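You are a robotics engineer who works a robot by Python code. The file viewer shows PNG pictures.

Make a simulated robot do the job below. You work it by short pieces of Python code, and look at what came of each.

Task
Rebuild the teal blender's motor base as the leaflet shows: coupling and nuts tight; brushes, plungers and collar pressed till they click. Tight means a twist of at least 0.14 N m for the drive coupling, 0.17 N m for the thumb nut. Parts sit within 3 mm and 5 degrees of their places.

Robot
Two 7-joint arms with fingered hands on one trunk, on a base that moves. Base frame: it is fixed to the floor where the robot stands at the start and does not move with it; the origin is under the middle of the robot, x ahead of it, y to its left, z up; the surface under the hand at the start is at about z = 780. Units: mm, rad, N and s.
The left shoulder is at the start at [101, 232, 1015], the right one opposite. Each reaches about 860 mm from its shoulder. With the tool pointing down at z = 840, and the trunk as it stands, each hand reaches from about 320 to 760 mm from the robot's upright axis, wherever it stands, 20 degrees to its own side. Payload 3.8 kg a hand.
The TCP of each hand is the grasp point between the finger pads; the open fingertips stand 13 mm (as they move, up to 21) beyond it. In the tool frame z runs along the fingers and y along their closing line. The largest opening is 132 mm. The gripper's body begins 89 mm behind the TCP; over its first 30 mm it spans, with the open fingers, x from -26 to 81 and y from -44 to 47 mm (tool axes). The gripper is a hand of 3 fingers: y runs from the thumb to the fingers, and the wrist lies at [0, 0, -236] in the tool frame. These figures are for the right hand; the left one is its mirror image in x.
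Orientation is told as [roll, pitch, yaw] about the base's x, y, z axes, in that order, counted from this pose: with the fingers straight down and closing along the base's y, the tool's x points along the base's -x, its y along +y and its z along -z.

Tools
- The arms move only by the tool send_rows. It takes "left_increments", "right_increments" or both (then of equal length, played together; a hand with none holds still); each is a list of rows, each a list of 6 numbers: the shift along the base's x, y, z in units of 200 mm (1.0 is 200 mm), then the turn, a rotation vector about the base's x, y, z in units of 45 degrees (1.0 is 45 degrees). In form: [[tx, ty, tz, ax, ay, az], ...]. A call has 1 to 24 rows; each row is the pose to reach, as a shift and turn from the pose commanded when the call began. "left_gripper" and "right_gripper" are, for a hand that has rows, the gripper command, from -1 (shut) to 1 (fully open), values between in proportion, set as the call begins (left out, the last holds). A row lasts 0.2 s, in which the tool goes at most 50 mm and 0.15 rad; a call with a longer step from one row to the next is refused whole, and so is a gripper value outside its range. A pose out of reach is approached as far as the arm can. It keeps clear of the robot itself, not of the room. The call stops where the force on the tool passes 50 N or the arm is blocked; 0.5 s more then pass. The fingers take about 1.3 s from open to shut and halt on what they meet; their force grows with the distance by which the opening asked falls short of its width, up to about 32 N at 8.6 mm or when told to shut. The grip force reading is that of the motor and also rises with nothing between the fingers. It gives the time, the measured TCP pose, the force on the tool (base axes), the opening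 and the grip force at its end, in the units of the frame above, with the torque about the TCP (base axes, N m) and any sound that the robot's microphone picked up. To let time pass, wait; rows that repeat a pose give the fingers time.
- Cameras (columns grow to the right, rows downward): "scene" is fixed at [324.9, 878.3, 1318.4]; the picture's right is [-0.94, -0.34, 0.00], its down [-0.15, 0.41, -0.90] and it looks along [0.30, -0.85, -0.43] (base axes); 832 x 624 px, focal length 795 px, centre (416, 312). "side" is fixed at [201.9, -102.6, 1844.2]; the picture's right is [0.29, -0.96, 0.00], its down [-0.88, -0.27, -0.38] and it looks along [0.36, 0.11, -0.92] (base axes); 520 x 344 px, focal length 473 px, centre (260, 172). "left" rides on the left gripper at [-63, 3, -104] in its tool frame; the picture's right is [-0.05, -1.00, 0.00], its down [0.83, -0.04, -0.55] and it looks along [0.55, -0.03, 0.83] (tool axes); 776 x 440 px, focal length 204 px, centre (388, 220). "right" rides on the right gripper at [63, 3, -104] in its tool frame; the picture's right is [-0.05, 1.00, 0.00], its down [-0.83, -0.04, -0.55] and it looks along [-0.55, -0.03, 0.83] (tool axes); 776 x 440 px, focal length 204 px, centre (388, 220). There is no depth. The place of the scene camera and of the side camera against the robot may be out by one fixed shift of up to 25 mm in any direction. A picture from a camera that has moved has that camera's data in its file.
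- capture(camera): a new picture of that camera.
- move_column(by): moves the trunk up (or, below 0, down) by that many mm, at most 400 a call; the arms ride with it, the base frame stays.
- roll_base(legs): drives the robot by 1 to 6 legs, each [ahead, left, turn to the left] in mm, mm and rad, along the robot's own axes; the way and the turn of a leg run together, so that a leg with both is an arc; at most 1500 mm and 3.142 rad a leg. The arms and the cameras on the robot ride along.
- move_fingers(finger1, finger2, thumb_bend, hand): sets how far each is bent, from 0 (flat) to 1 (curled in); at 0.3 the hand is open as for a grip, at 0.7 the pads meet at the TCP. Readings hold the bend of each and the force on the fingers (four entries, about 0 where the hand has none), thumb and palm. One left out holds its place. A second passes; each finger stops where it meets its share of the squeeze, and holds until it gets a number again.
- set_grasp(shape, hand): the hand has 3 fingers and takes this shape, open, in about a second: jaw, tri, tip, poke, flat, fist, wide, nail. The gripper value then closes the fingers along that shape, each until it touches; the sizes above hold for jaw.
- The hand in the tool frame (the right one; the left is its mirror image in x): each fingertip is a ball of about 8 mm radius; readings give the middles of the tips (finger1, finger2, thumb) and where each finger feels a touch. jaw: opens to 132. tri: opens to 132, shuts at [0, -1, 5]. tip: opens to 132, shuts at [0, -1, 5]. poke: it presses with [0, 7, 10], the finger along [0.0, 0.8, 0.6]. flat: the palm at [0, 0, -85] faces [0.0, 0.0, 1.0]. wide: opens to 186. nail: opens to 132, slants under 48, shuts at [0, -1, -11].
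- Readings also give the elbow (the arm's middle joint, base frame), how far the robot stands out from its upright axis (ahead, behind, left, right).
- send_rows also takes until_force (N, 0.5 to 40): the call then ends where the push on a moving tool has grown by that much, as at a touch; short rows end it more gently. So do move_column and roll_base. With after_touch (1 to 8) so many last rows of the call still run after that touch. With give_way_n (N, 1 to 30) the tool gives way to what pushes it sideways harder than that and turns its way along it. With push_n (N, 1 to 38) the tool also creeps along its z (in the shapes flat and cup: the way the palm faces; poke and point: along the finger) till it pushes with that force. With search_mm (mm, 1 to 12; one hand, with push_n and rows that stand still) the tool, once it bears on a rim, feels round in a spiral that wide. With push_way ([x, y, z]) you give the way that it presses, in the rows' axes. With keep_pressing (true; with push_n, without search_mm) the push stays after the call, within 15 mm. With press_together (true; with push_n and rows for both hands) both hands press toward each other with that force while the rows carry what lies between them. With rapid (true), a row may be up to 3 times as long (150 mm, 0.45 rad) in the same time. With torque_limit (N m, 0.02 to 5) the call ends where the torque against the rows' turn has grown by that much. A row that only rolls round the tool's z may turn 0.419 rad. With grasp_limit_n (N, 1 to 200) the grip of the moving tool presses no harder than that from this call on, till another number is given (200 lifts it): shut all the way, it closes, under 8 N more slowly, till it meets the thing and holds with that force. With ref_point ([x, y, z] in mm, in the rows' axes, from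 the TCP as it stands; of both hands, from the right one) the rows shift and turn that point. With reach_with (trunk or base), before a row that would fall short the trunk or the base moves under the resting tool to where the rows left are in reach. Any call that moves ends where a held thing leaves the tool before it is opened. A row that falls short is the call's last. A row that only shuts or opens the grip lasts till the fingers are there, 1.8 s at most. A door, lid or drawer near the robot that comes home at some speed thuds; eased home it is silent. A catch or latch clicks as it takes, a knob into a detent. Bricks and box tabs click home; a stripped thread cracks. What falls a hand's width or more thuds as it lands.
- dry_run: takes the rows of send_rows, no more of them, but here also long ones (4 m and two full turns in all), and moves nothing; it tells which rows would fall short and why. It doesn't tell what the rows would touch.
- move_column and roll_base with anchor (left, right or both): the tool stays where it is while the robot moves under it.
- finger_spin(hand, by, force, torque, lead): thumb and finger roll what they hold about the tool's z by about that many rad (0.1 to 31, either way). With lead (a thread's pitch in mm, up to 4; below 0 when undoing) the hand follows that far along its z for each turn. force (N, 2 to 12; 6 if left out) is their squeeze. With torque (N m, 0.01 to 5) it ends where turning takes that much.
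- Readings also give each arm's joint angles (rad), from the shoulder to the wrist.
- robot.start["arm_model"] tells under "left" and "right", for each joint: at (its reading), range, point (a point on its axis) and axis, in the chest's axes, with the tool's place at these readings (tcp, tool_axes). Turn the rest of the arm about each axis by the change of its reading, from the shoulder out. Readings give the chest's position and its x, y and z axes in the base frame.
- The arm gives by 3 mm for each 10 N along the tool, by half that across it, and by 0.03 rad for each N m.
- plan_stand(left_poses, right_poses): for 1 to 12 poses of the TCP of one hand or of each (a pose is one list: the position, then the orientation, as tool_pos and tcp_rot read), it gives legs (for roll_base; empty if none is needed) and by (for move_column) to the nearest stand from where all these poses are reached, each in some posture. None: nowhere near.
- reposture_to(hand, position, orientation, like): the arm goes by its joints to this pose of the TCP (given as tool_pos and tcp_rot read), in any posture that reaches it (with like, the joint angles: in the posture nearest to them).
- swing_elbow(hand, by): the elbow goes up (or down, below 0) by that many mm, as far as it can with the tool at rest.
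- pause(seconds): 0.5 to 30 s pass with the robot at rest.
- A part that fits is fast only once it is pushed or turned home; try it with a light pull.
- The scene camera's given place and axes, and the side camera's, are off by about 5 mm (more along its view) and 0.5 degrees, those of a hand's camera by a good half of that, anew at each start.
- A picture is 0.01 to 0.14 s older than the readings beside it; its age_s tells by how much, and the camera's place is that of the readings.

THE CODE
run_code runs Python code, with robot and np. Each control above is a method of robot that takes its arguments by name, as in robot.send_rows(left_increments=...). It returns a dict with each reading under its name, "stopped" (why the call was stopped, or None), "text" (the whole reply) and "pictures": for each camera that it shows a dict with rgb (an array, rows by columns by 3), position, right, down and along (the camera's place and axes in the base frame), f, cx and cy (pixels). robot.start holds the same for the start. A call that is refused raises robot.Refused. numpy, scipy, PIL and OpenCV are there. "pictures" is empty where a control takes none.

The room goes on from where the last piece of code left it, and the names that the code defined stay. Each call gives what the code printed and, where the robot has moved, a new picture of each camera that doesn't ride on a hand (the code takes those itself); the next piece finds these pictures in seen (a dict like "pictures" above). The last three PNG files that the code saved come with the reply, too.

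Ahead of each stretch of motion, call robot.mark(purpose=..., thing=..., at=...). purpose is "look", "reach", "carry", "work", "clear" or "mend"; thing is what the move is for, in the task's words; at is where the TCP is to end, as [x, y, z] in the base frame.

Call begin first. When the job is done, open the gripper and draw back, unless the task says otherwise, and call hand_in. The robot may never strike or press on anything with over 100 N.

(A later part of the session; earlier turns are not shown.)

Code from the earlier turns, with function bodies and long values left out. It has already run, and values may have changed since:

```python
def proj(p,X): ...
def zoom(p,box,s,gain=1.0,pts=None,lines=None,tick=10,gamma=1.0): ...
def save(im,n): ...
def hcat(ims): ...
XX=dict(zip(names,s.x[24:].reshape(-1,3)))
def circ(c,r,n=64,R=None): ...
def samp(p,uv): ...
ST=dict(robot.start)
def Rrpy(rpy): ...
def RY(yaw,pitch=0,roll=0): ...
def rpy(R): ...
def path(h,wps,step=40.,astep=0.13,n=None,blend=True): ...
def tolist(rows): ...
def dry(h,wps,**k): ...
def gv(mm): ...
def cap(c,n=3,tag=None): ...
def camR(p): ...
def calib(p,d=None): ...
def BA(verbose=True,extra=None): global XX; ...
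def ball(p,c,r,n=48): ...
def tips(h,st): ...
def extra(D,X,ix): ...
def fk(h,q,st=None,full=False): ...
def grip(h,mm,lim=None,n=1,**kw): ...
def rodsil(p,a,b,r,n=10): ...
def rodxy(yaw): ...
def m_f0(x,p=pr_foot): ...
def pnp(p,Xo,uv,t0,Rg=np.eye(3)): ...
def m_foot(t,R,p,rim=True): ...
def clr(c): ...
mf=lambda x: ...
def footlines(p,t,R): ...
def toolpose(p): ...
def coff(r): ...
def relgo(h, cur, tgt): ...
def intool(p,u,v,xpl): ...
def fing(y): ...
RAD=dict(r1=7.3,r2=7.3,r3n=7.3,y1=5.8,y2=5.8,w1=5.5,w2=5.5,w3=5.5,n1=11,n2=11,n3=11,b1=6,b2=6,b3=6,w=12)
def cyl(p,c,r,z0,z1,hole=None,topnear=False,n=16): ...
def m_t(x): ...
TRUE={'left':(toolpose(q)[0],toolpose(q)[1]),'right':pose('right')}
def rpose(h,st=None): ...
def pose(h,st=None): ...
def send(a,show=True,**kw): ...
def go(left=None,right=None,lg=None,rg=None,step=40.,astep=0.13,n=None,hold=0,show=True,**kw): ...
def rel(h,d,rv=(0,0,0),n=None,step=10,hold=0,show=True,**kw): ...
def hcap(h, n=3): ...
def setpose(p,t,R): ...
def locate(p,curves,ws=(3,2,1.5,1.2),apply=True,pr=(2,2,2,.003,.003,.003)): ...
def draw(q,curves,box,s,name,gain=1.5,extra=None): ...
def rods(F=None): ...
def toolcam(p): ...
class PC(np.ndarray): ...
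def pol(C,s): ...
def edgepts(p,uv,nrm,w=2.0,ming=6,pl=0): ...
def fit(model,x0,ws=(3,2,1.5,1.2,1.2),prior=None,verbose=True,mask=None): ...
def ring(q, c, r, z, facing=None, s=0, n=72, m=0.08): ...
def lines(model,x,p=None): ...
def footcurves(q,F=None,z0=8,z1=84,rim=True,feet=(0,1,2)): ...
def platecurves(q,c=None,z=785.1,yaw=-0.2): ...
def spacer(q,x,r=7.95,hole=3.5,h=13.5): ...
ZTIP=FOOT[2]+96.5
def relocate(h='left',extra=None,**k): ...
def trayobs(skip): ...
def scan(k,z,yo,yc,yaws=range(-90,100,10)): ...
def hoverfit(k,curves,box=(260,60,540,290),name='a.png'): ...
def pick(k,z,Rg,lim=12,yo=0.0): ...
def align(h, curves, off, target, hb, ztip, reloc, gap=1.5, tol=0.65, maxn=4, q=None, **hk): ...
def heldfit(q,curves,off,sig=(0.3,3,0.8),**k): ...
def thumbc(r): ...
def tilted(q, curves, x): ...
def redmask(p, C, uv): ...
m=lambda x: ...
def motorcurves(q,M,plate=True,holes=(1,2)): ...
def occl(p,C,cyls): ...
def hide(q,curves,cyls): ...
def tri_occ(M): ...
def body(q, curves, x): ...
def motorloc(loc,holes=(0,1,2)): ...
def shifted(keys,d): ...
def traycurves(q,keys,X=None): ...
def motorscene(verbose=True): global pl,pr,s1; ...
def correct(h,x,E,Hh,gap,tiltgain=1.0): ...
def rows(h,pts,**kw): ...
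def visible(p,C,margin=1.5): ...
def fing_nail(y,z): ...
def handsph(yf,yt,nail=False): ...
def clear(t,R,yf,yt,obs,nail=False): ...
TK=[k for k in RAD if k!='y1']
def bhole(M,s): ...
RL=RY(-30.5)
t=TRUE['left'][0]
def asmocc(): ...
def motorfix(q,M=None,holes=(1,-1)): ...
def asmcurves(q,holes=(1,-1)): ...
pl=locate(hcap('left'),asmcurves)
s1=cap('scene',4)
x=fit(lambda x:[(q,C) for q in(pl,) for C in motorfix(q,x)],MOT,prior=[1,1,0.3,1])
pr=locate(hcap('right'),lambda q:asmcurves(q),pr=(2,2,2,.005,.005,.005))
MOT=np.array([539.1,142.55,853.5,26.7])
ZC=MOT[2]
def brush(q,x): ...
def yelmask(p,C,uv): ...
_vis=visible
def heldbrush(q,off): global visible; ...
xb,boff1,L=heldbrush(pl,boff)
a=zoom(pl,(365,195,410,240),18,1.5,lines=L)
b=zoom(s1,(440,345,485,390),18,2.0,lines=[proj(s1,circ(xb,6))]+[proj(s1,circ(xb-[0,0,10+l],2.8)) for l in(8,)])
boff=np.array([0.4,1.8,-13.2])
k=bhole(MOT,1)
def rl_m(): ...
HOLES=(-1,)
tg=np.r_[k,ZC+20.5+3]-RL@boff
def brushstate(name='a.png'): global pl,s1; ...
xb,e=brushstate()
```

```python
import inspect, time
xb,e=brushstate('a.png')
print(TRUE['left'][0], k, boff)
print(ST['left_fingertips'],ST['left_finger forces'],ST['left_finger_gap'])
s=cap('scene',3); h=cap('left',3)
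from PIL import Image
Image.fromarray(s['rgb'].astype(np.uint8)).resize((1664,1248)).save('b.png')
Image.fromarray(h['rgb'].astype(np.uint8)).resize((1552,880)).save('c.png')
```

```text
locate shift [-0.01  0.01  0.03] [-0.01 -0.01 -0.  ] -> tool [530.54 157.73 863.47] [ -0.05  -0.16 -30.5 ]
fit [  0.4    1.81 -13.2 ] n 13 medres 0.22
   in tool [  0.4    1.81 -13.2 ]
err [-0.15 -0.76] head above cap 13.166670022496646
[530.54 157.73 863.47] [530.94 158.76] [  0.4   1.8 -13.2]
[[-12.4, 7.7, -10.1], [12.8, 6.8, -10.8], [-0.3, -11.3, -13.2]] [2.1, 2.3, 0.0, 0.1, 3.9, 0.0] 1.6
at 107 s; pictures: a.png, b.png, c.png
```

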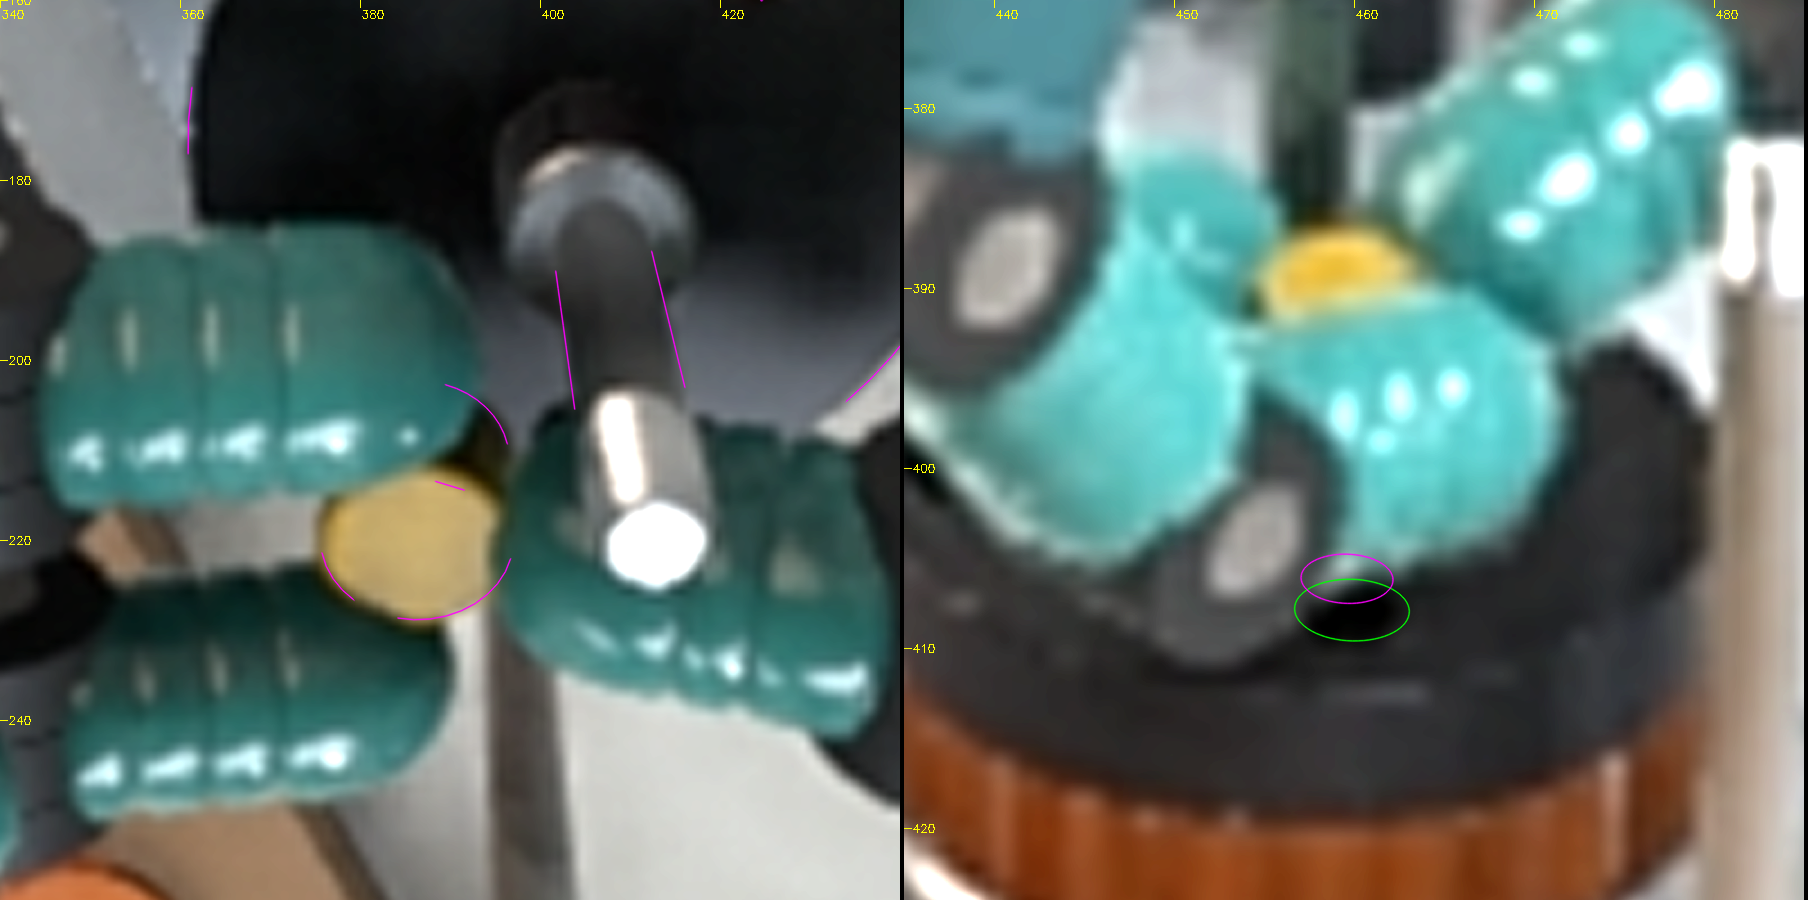

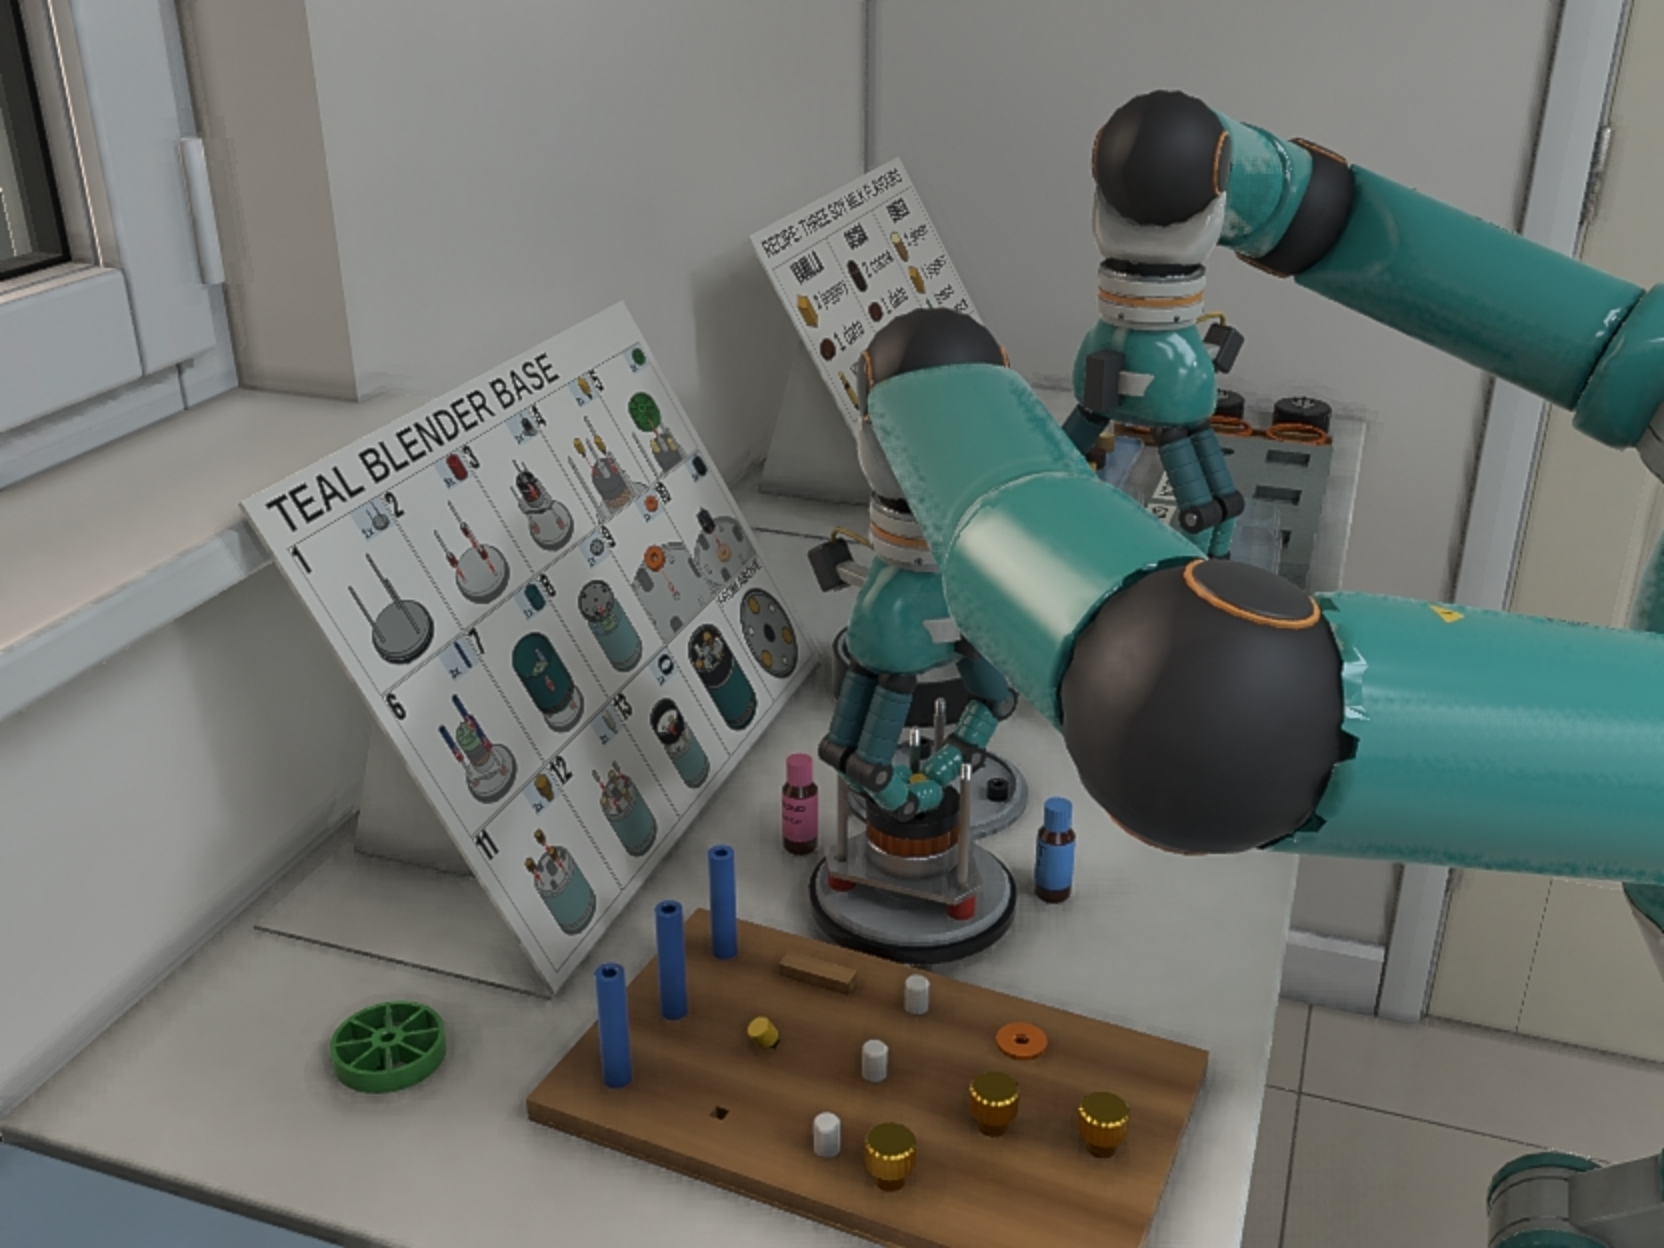

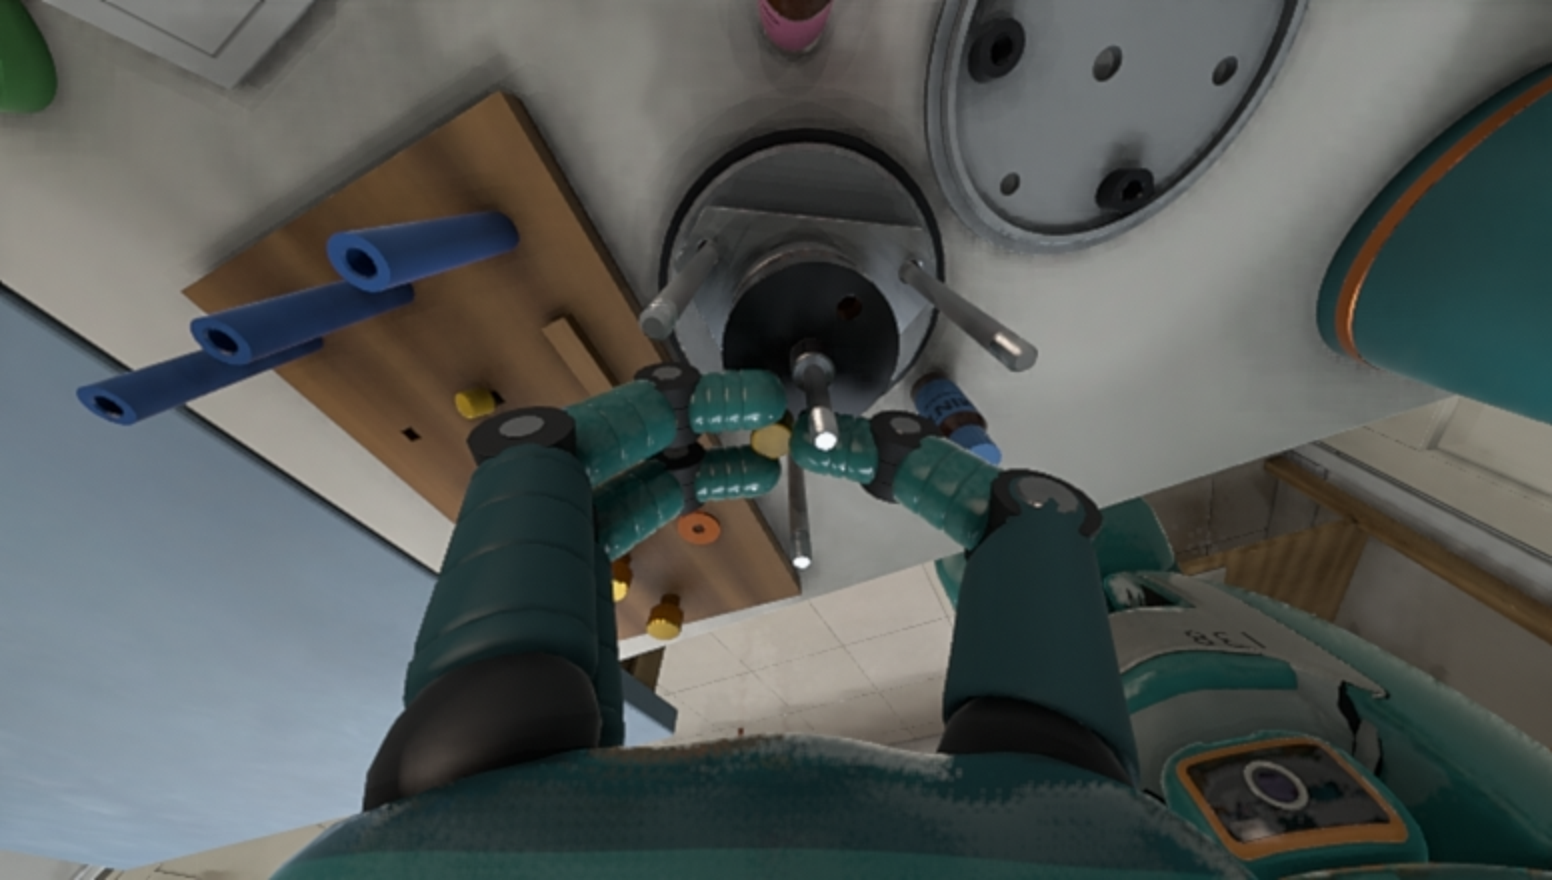

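```python
robot.mark(purpose='carry',thing='yellow brush',at=[530.4,157.0,850.5])
ex,ey=-0.15,-0.8
r=rows('left',[[ex,ey,-0.5],[ex,ey,-1.5],[ex,ey,-3.5],[ex,ey,-5.5],[ex,ey,-7.5],[ex,ey,-9.5],[ex,ey,-11.5],[ex,ey,-13.5]],until_force=3)
print(r['text'][:900])
xb,e=brushstate('a.png')
```

```text
t 109.5 stopped: None
   left_touch [[-5.1, 3.8, -10.6], [5.9, 4.0, -10.6], [-0.7, -3.4, -12.7]]
   left joints allow a turn about the tool's z of [1.92, -4.014]
   left [530.6, 157.0, 850.7] [ -0.17  -0.06 -30.48] F [-0.1, 0.1, 2.1] M [-0.01, -0.01, 0.01] gap 1.6 gf 6.7 ff [2.2, 2.4, 0.0, 0.0, 3.9, 0.0]
   est left [530.4  156.93 849.99] [ -0.05  -0.15 -30.5 ]
time_s: 109.5
left_tool_pos: [530.6, 157.0, 850.7]
left_tcp_rot: [-0.003, -0.001, -0.532]
left_wrist_force: [-0.1, 0.1, 2.1]
left_moment: [-0.01, -0.01, 0.01]
left_finger_gap: 1.6
left_grip_force: 6.7
left_shape: nail
left_bend: [0.75, 0.75, 0.89]
left_finger forces: [2.2, 2.4, 0.0, 0.0, 3.9, 0.0]
left_fingertips: [[-12.4, 7.7, -10.1], [12.3, 6.5, -12.3], [-0.3, -11.3, -13.2]]
left_touch: [[-5.1, 3.8, -10.6], [5.9, 4.0, -10.6], [-0.7, -3.4, -12.7]]
left_joint angles: [2.178, 1.157, -1.353, 1.756, -1.36, 1.593, -1.011]
left_elbow: [369.1, 409.7, 1073.1]
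right_tool_pos: [455.7, -26.9, 944.5]
right_tcp_rot: [0.002, -0.002, 1.078]
right_wrist_force: [-0.1, 0.2, 0.3]
right_moment: [-0.03, 0.0, 0.0]
right_finger_gap: 62.0
right_grip_force: 0.0
right_shape: jaw
right_bend: [0.51, 0.51, 0.51]
right_finger forces: [0.1, 0.0, 0.1, 0.0, 0.0, 0.0]
right_fingertips: [[12.3, 39.1, 4.2], [-11.7, 38.1, 
   locate shift [ 0.02 -0.16  0.62] [-0.02 -0.03 -0.01] -> tool [530.48 156.74 850.58] [ -0.06  -0.19 -30.5 ]
fit [  0.53   2.08 -13.64] n 11 medres 0.13
   in tool [  0.53   2.08 -13.64]
err [-0.11 -0.07] head above cap 0.7088204516172709
at 109 s; pictures: scene, side, a.png
```

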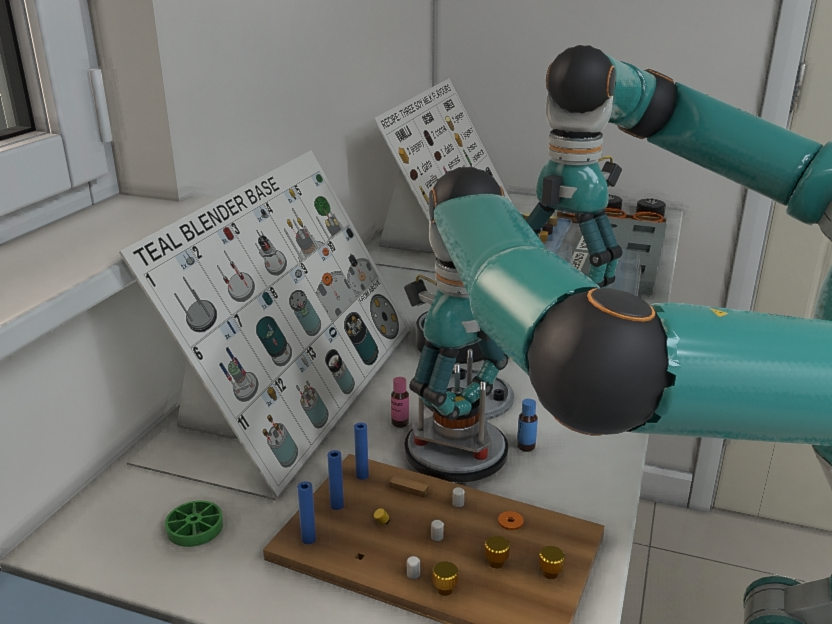

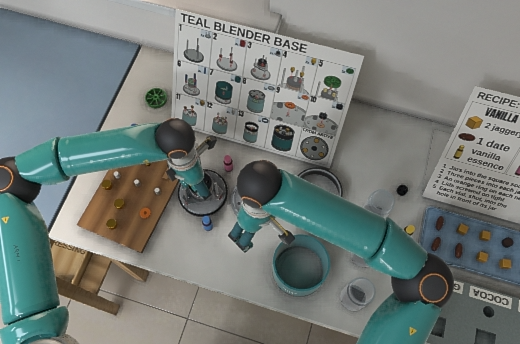

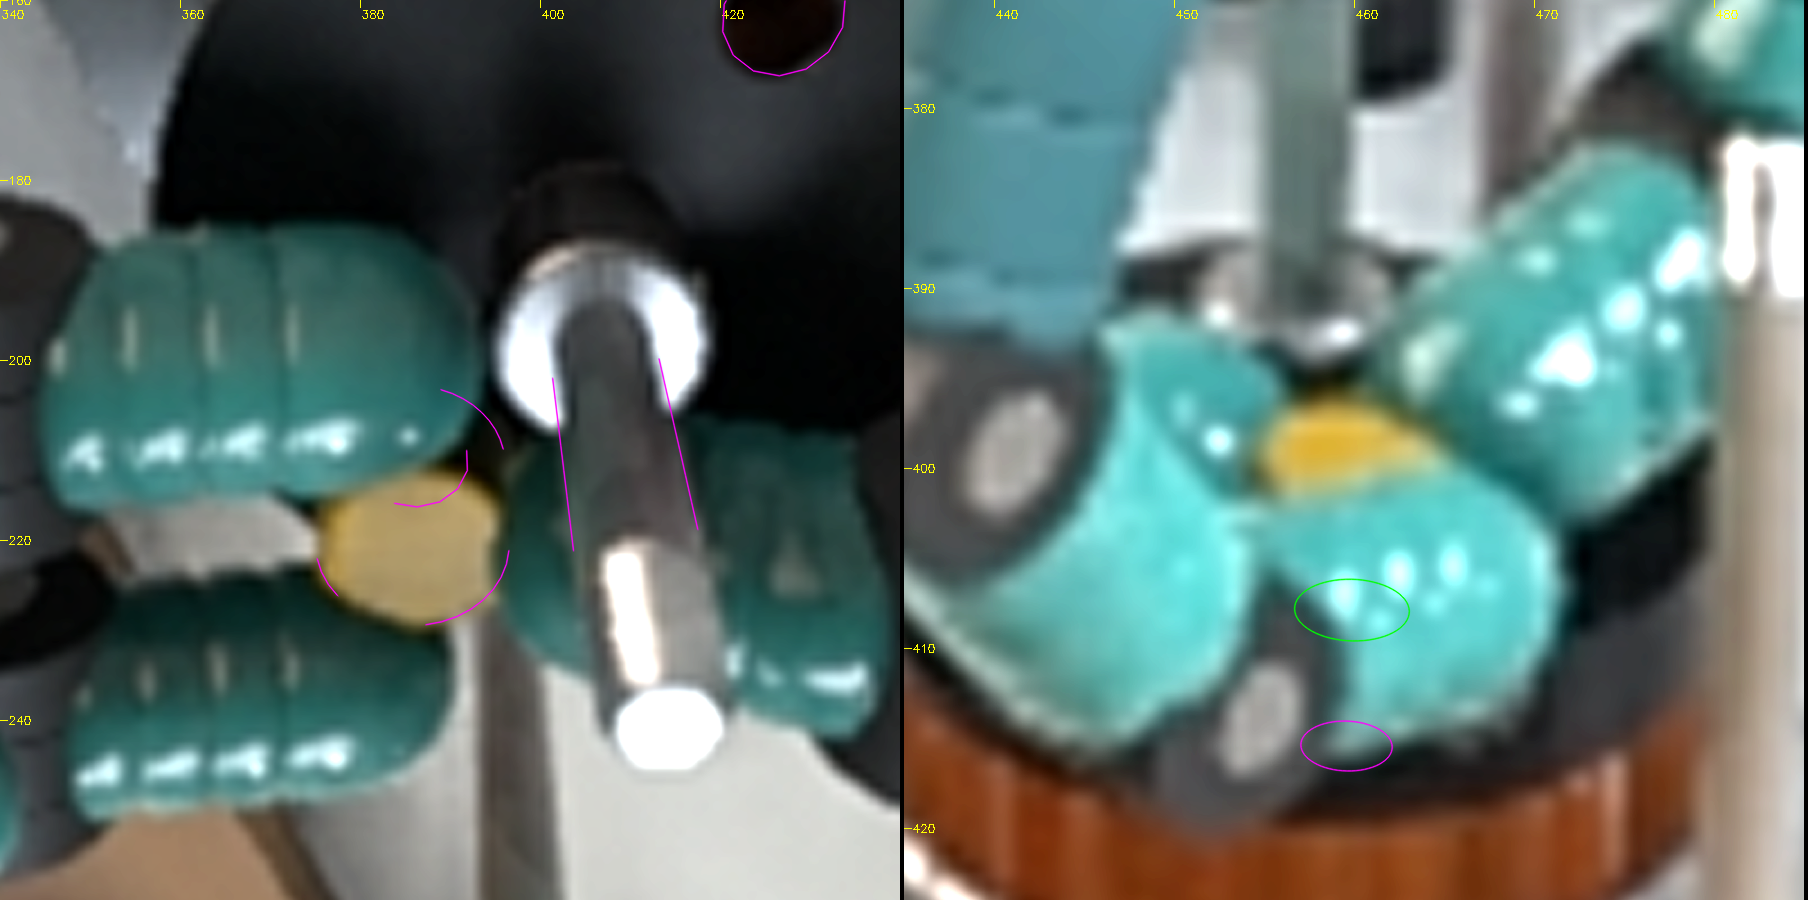

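```python
t,R=TRUE['left']
robot.mark(purpose='work',thing='yellow brush',at=[538.0,170.0,858.0])
d=R@np.array([1.0,15.0,0]); d[2]=0
r=send({'left_increments':tolist([list(np.array(p)/200)+[0,0,0] for p in [[0,0,0.3],[0,0,1],[0,0,6],[0.15*d[0],0.15*d[1],11.5],[0.65*d[0],0.65*d[1],12.5],[d[0],d[1],11.5]]]),'left_gripper':gv(9)},grasp_limit_n=200)
print(ST['left_fingertips'],ST['left_bend'])
pl=rl_m(); t,R=TRUE['left']; th=t+R@np.array(ST['left_fingertips'][2]); print('thumb',th,'k',k)
s1=cap('scene',4); u=proj(s1,np.r_[k,ZC+8])
a=draw(pl,motorfix(pl),(340,160,460,260),8,None,extra=[proj(pl,circ(np.r_[k,ZC+10],6))])
b=zoom(s1,(u[0]-25,u[1]-28,u[0]+25,u[1]+22),16,2.2,lines=[(proj(s1,circ(np.r_[k,ZC+10],6)),(0,255,0))])
save(hcat([a,b]),'a.png')
```

```text
t 111.6 stopped: None
   left_touch [None, None, [-0.2, -14.3, -3.2]]
   left joints allow a turn about the tool's z of [1.92, -4.189]
   left [537.6, 168.9, 860.5] [ -0.23  -0.17 -30.37] F [-0.1, -0.9, 1.0] M [-0.03, 0.06, -0.02] gap 10.1 gf 0.0 ff [0.1, 0.1, 0.0, 0.0, 1.0, 0.1]
   est left [537.25 170.14 862.03] [ -0.06  -0.19 -30.5 ]
[[-11.9, 12.6, -11.4], [11.4, 12.9, -11.3], [0.1, -14.3, -11.8]] [0.72, 0.72, 0.57]
   locate shift [ 0.57 -0.68 -0.58] [0.   0.03 0.01] -> tool [537.76 169.46 861.48] [ -0.08  -0.17 -30.49]
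thumb [530.4  157.21 873.3 ] k [530.94 158.76]
at 112 s; pictures: scene, side, a.png
```

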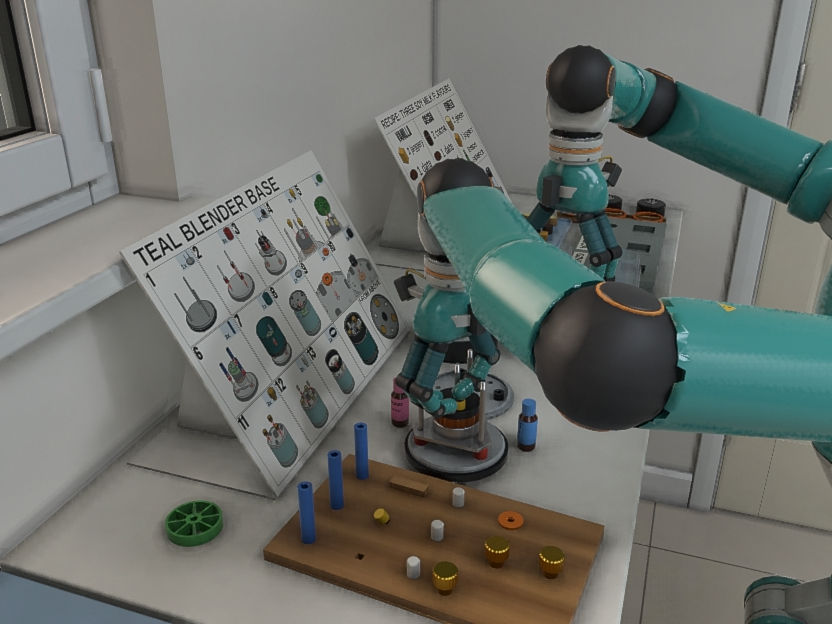

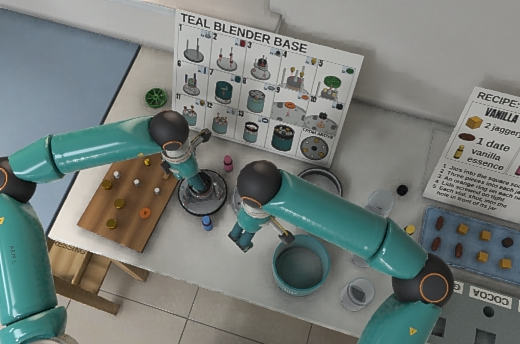

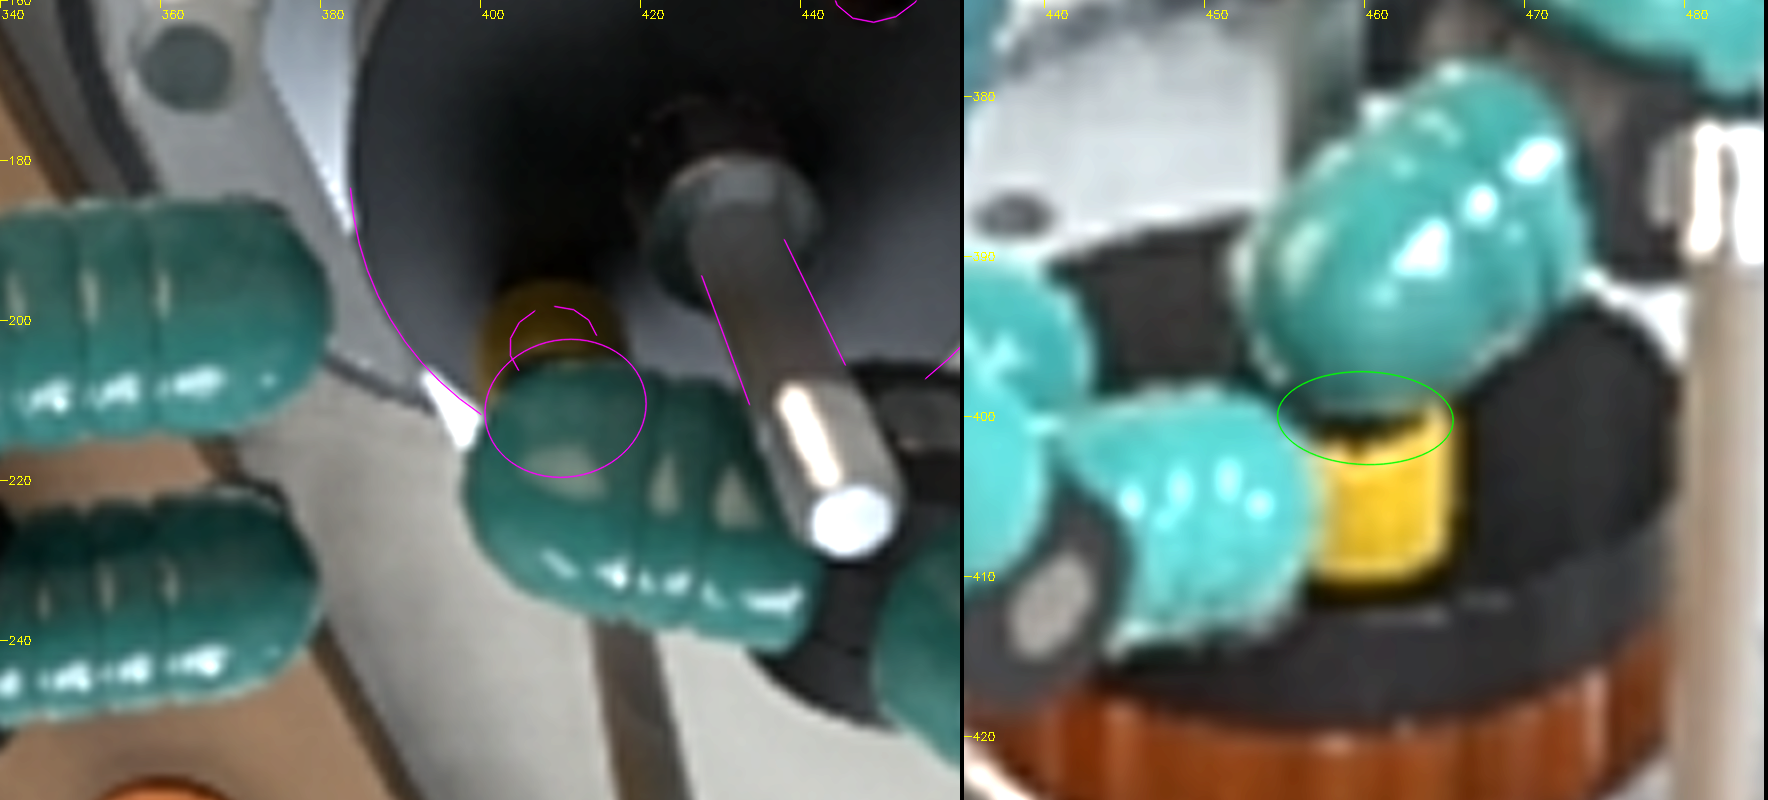

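```python
r=rows('left',[[0.2,0.5,-i] for i in range(1,9)],until_force=13)
print(ST['left_fingertips'],ST['left_bend']); print([l for l in r['text'].split('\n') if 'sound' in l.lower() or 'click' in l.lower() or 'stop' in l.lower()])
pl=rl_m(); t,R=TRUE['left']; th=t+R@np.array(ST['left_fingertips'][2]); print('thumb',th,'k',k)
s1=cap('scene',4); u=proj(s1,np.r_[k,ZC+8])
a=draw(pl,motorfix(pl),(340,160,460,260),8,None,extra=[proj(pl,circ(np.r_[k,ZC+10],6))])
b=zoom(s1,(u[0]-25,u[1]-28,u[0]+25,u[1]+22),16,2.2,lines=[(proj(s1,circ(np.r_[k,ZC+10],6)),(0,255,0))])
save(hcat([a,b]),'a.png')
```

```text
t 113.9 stopped: None
   left_touch [None, None, [0.2, -12.8, -5.6]]
   left joints allow a turn about the tool's z of [1.92, -4.014]
   heard snap
   left [536.8, 167.6, 858.8] [ -0.46  -0.29 -30.6 ] F [-2.3, -1.7, 11.0] M [-0.1, 0.08, -0.02] gap 10.4 gf 0.0 ff [0.1, 0.0, 0.0, 0.0, 10.7, 0.0]
   est left [537.95 169.92 853.55] [ -0.08  -0.17 -30.49]
[[-11.9, 12.6, -11.4], [11.4, 12.9, -11.3], [-0.5, -13.2, -12.8]] [0.72, 0.72, 0.89]
[]
   locate shift [-0.88 -0.89  5.29] [-0.36 -0.06 -0.12] -> tool [537.24 168.49 858.62] [ -0.35  -0.4  -30.61]
thumb [530.92 156.98 871.5 ] k [530.94 158.76]
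at 114 s; pictures: scene, side, a.png
```

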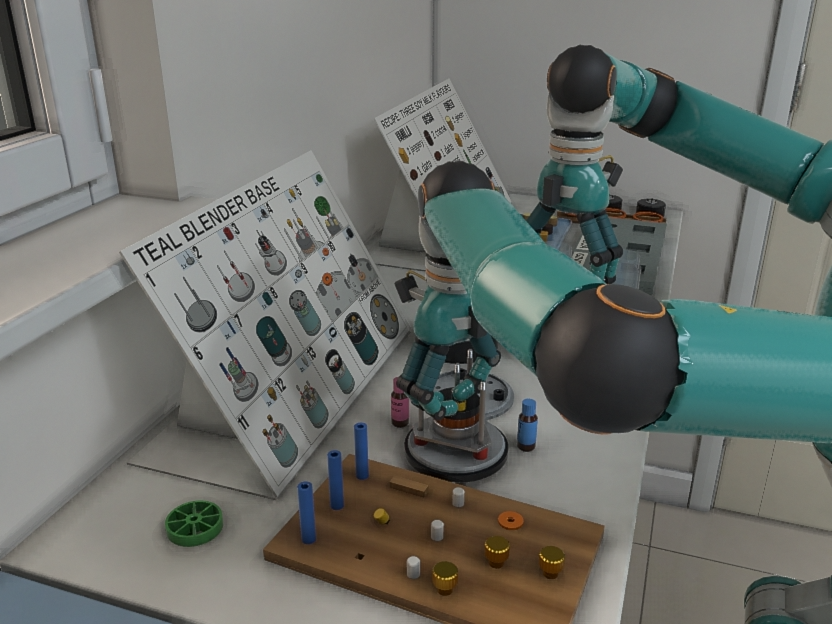

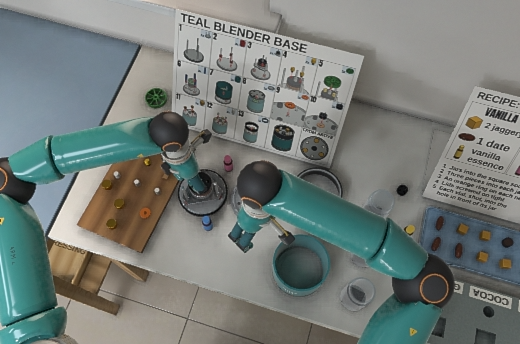

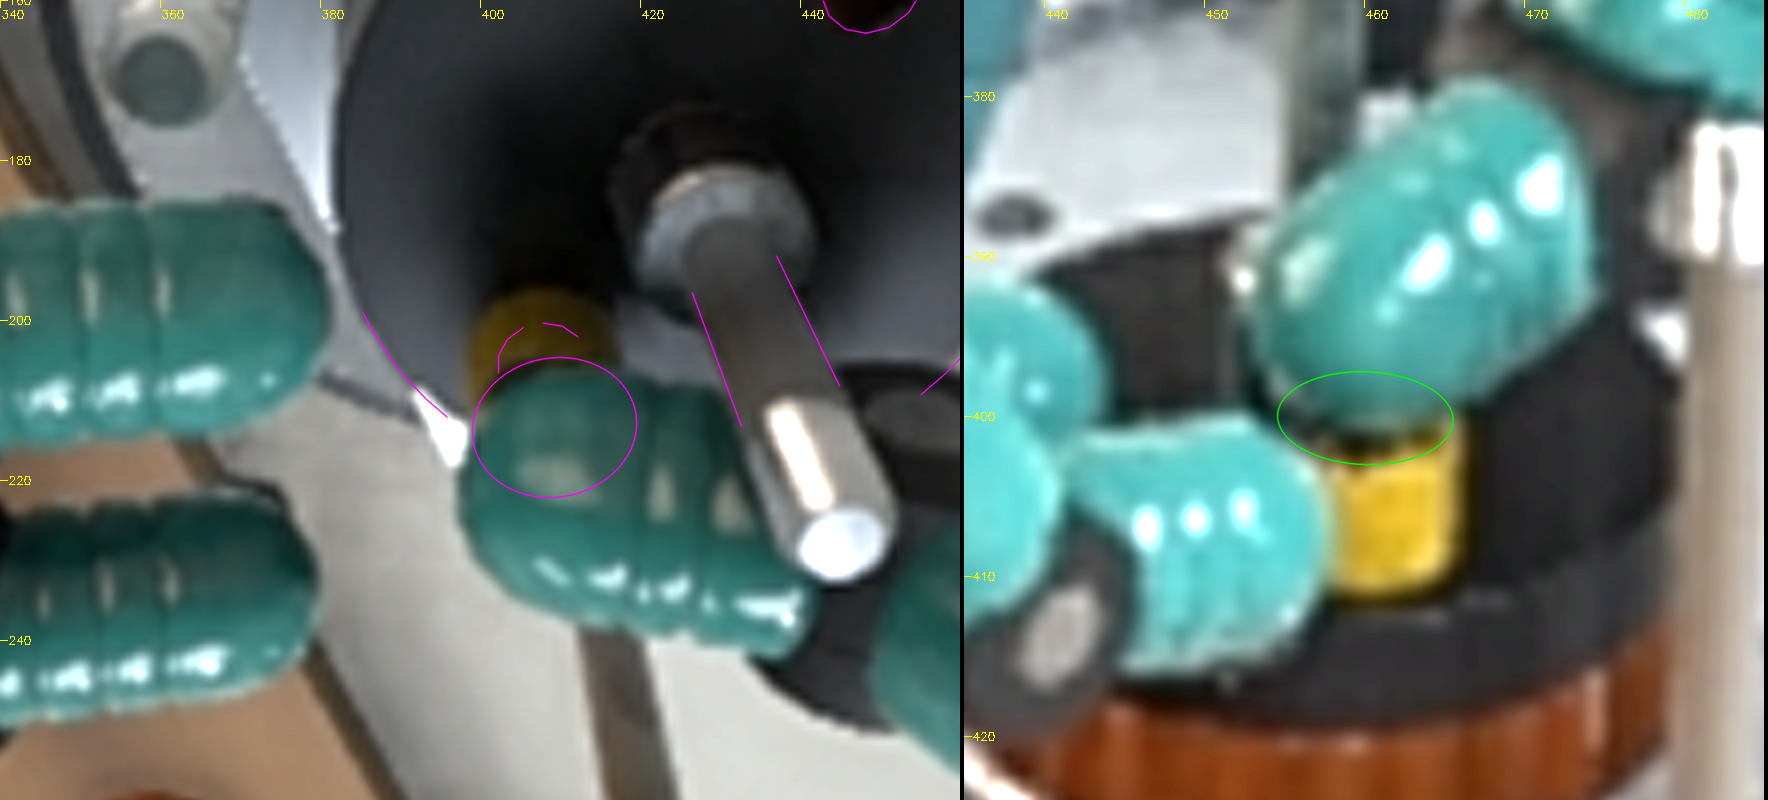

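```python
TRUE['left']=(np.array([537.95,169.92,853.55]),RY(-30.49,-0.17,-0.08))
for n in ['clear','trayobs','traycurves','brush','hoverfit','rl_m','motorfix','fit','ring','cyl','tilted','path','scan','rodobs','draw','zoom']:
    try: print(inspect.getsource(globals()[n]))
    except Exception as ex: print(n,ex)
print(XX,TK,RAD)
s1=cap('scene',6)
a=zoom(s1,(361,500,401,532),22,1.6)
b=zoom(pl,(215,175,275,225),14,1.6)
save(hcat([a,b]),'a.png')
```

```text
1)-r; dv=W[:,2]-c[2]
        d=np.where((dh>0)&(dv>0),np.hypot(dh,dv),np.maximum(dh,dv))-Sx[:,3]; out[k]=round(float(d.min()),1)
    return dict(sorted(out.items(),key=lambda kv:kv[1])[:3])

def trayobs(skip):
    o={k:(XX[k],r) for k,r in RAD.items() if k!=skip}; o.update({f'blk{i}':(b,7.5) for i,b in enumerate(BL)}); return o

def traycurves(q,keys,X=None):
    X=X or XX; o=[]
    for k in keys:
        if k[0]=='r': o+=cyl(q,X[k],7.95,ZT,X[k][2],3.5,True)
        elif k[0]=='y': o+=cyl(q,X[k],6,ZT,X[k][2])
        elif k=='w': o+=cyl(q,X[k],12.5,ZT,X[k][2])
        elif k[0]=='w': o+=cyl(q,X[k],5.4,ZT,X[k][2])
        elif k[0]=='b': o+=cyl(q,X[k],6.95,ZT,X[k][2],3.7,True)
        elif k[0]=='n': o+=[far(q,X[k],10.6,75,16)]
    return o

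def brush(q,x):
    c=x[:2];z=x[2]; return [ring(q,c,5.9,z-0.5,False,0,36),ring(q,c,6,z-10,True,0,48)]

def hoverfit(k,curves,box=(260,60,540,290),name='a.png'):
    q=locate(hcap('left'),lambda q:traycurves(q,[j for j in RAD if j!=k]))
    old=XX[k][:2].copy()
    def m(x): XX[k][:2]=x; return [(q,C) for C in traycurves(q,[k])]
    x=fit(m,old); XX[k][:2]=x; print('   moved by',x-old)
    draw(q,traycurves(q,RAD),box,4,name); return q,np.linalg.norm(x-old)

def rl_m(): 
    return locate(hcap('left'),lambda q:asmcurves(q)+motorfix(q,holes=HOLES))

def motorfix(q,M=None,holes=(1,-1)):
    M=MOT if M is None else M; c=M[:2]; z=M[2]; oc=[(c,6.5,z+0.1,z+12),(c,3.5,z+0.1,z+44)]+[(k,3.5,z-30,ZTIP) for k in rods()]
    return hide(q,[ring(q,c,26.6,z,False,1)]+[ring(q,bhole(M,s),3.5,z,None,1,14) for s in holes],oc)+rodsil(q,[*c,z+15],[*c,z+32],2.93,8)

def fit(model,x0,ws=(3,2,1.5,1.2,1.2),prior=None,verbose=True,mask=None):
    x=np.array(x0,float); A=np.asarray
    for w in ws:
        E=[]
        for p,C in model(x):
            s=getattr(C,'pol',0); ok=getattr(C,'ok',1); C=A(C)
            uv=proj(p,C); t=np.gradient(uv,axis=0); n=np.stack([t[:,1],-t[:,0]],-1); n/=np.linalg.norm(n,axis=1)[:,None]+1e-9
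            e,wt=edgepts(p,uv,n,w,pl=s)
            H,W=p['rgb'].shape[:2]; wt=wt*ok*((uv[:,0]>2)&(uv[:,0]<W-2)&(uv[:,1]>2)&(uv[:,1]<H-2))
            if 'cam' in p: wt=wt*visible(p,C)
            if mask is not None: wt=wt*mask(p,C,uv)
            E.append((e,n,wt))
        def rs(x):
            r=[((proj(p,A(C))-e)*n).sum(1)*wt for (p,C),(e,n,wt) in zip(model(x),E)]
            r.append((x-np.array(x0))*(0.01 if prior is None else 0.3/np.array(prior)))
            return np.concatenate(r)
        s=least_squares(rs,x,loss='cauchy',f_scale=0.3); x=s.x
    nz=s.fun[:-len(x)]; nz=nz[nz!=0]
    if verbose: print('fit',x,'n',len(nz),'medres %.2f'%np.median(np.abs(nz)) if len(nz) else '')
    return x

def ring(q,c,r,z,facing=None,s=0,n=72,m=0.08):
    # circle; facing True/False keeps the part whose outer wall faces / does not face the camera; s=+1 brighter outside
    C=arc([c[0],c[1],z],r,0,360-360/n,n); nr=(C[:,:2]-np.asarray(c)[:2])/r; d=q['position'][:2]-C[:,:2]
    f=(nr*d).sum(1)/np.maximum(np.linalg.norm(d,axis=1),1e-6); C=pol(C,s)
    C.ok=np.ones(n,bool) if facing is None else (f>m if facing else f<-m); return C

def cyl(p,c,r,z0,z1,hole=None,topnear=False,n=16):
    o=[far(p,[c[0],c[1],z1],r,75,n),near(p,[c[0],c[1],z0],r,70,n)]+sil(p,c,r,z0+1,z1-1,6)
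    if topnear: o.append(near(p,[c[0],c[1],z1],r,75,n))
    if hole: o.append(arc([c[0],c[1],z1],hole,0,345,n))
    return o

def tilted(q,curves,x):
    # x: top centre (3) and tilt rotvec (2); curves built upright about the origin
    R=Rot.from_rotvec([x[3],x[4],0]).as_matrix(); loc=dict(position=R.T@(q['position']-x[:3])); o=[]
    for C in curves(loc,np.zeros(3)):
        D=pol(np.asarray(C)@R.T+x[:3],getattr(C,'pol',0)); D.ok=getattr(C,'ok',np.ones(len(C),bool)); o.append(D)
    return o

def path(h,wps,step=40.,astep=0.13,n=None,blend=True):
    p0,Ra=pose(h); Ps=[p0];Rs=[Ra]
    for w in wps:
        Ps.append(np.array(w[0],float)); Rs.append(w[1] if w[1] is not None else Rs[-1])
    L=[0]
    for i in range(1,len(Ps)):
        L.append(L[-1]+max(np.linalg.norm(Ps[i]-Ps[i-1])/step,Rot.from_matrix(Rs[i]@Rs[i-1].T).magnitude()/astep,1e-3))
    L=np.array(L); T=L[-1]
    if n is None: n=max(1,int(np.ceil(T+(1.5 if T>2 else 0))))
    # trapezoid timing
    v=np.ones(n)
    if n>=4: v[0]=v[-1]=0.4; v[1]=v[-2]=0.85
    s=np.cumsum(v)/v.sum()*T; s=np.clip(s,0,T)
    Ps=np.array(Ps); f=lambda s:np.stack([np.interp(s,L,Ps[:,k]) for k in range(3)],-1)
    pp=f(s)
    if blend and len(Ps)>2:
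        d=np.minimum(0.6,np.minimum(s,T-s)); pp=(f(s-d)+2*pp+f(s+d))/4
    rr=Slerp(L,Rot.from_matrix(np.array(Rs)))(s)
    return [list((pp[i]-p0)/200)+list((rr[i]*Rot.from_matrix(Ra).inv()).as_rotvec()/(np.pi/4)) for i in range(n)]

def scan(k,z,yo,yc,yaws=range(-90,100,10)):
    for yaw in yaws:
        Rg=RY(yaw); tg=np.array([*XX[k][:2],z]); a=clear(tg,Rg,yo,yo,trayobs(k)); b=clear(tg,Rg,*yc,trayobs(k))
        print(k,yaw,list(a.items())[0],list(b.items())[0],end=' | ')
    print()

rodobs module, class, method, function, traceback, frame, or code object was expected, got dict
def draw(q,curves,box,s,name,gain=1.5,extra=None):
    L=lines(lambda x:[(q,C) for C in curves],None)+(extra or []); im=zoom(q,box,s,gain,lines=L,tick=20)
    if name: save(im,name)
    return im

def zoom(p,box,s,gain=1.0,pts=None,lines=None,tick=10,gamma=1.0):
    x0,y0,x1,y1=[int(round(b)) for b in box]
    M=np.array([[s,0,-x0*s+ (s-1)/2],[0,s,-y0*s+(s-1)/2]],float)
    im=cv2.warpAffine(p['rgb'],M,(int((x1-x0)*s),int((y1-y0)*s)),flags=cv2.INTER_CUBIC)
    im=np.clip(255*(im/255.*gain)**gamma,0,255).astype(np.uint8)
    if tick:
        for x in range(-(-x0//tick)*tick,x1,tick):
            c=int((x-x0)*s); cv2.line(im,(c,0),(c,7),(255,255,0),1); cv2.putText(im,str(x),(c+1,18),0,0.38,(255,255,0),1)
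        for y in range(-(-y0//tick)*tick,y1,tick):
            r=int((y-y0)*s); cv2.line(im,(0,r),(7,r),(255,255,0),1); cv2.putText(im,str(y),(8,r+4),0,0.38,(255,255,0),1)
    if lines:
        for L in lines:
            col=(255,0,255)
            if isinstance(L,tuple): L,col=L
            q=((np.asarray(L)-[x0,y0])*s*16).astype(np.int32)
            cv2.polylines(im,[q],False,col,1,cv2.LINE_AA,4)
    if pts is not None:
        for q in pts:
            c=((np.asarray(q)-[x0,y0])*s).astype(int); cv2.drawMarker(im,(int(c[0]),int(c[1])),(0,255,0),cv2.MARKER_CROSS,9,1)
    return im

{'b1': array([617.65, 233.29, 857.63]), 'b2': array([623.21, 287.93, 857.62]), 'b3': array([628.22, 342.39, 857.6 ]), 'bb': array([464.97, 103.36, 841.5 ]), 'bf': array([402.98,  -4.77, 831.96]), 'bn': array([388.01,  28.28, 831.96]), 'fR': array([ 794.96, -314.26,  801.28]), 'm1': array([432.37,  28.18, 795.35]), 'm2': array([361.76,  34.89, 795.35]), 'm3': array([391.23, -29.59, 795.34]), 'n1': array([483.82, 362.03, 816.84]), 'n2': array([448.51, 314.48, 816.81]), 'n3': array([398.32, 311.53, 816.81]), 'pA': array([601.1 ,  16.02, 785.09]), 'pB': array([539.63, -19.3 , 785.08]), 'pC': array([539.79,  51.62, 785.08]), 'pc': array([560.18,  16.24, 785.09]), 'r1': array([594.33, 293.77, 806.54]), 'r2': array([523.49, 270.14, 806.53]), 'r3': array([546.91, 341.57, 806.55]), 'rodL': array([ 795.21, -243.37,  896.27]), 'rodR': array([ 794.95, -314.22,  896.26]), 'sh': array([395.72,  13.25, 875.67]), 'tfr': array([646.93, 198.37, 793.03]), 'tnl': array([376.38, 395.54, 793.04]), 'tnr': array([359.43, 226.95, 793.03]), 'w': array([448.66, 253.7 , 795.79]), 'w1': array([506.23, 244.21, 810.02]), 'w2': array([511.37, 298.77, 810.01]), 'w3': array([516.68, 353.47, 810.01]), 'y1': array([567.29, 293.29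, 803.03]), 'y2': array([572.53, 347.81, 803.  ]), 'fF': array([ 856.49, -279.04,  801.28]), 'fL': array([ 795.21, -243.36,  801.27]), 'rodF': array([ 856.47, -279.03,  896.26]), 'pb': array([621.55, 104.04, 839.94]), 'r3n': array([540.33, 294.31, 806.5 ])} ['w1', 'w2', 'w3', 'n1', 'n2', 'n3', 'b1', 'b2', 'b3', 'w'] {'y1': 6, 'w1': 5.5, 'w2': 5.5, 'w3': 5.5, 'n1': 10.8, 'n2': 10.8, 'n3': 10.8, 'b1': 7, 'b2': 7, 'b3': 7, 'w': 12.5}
at 114 s; pictures: a.png
```

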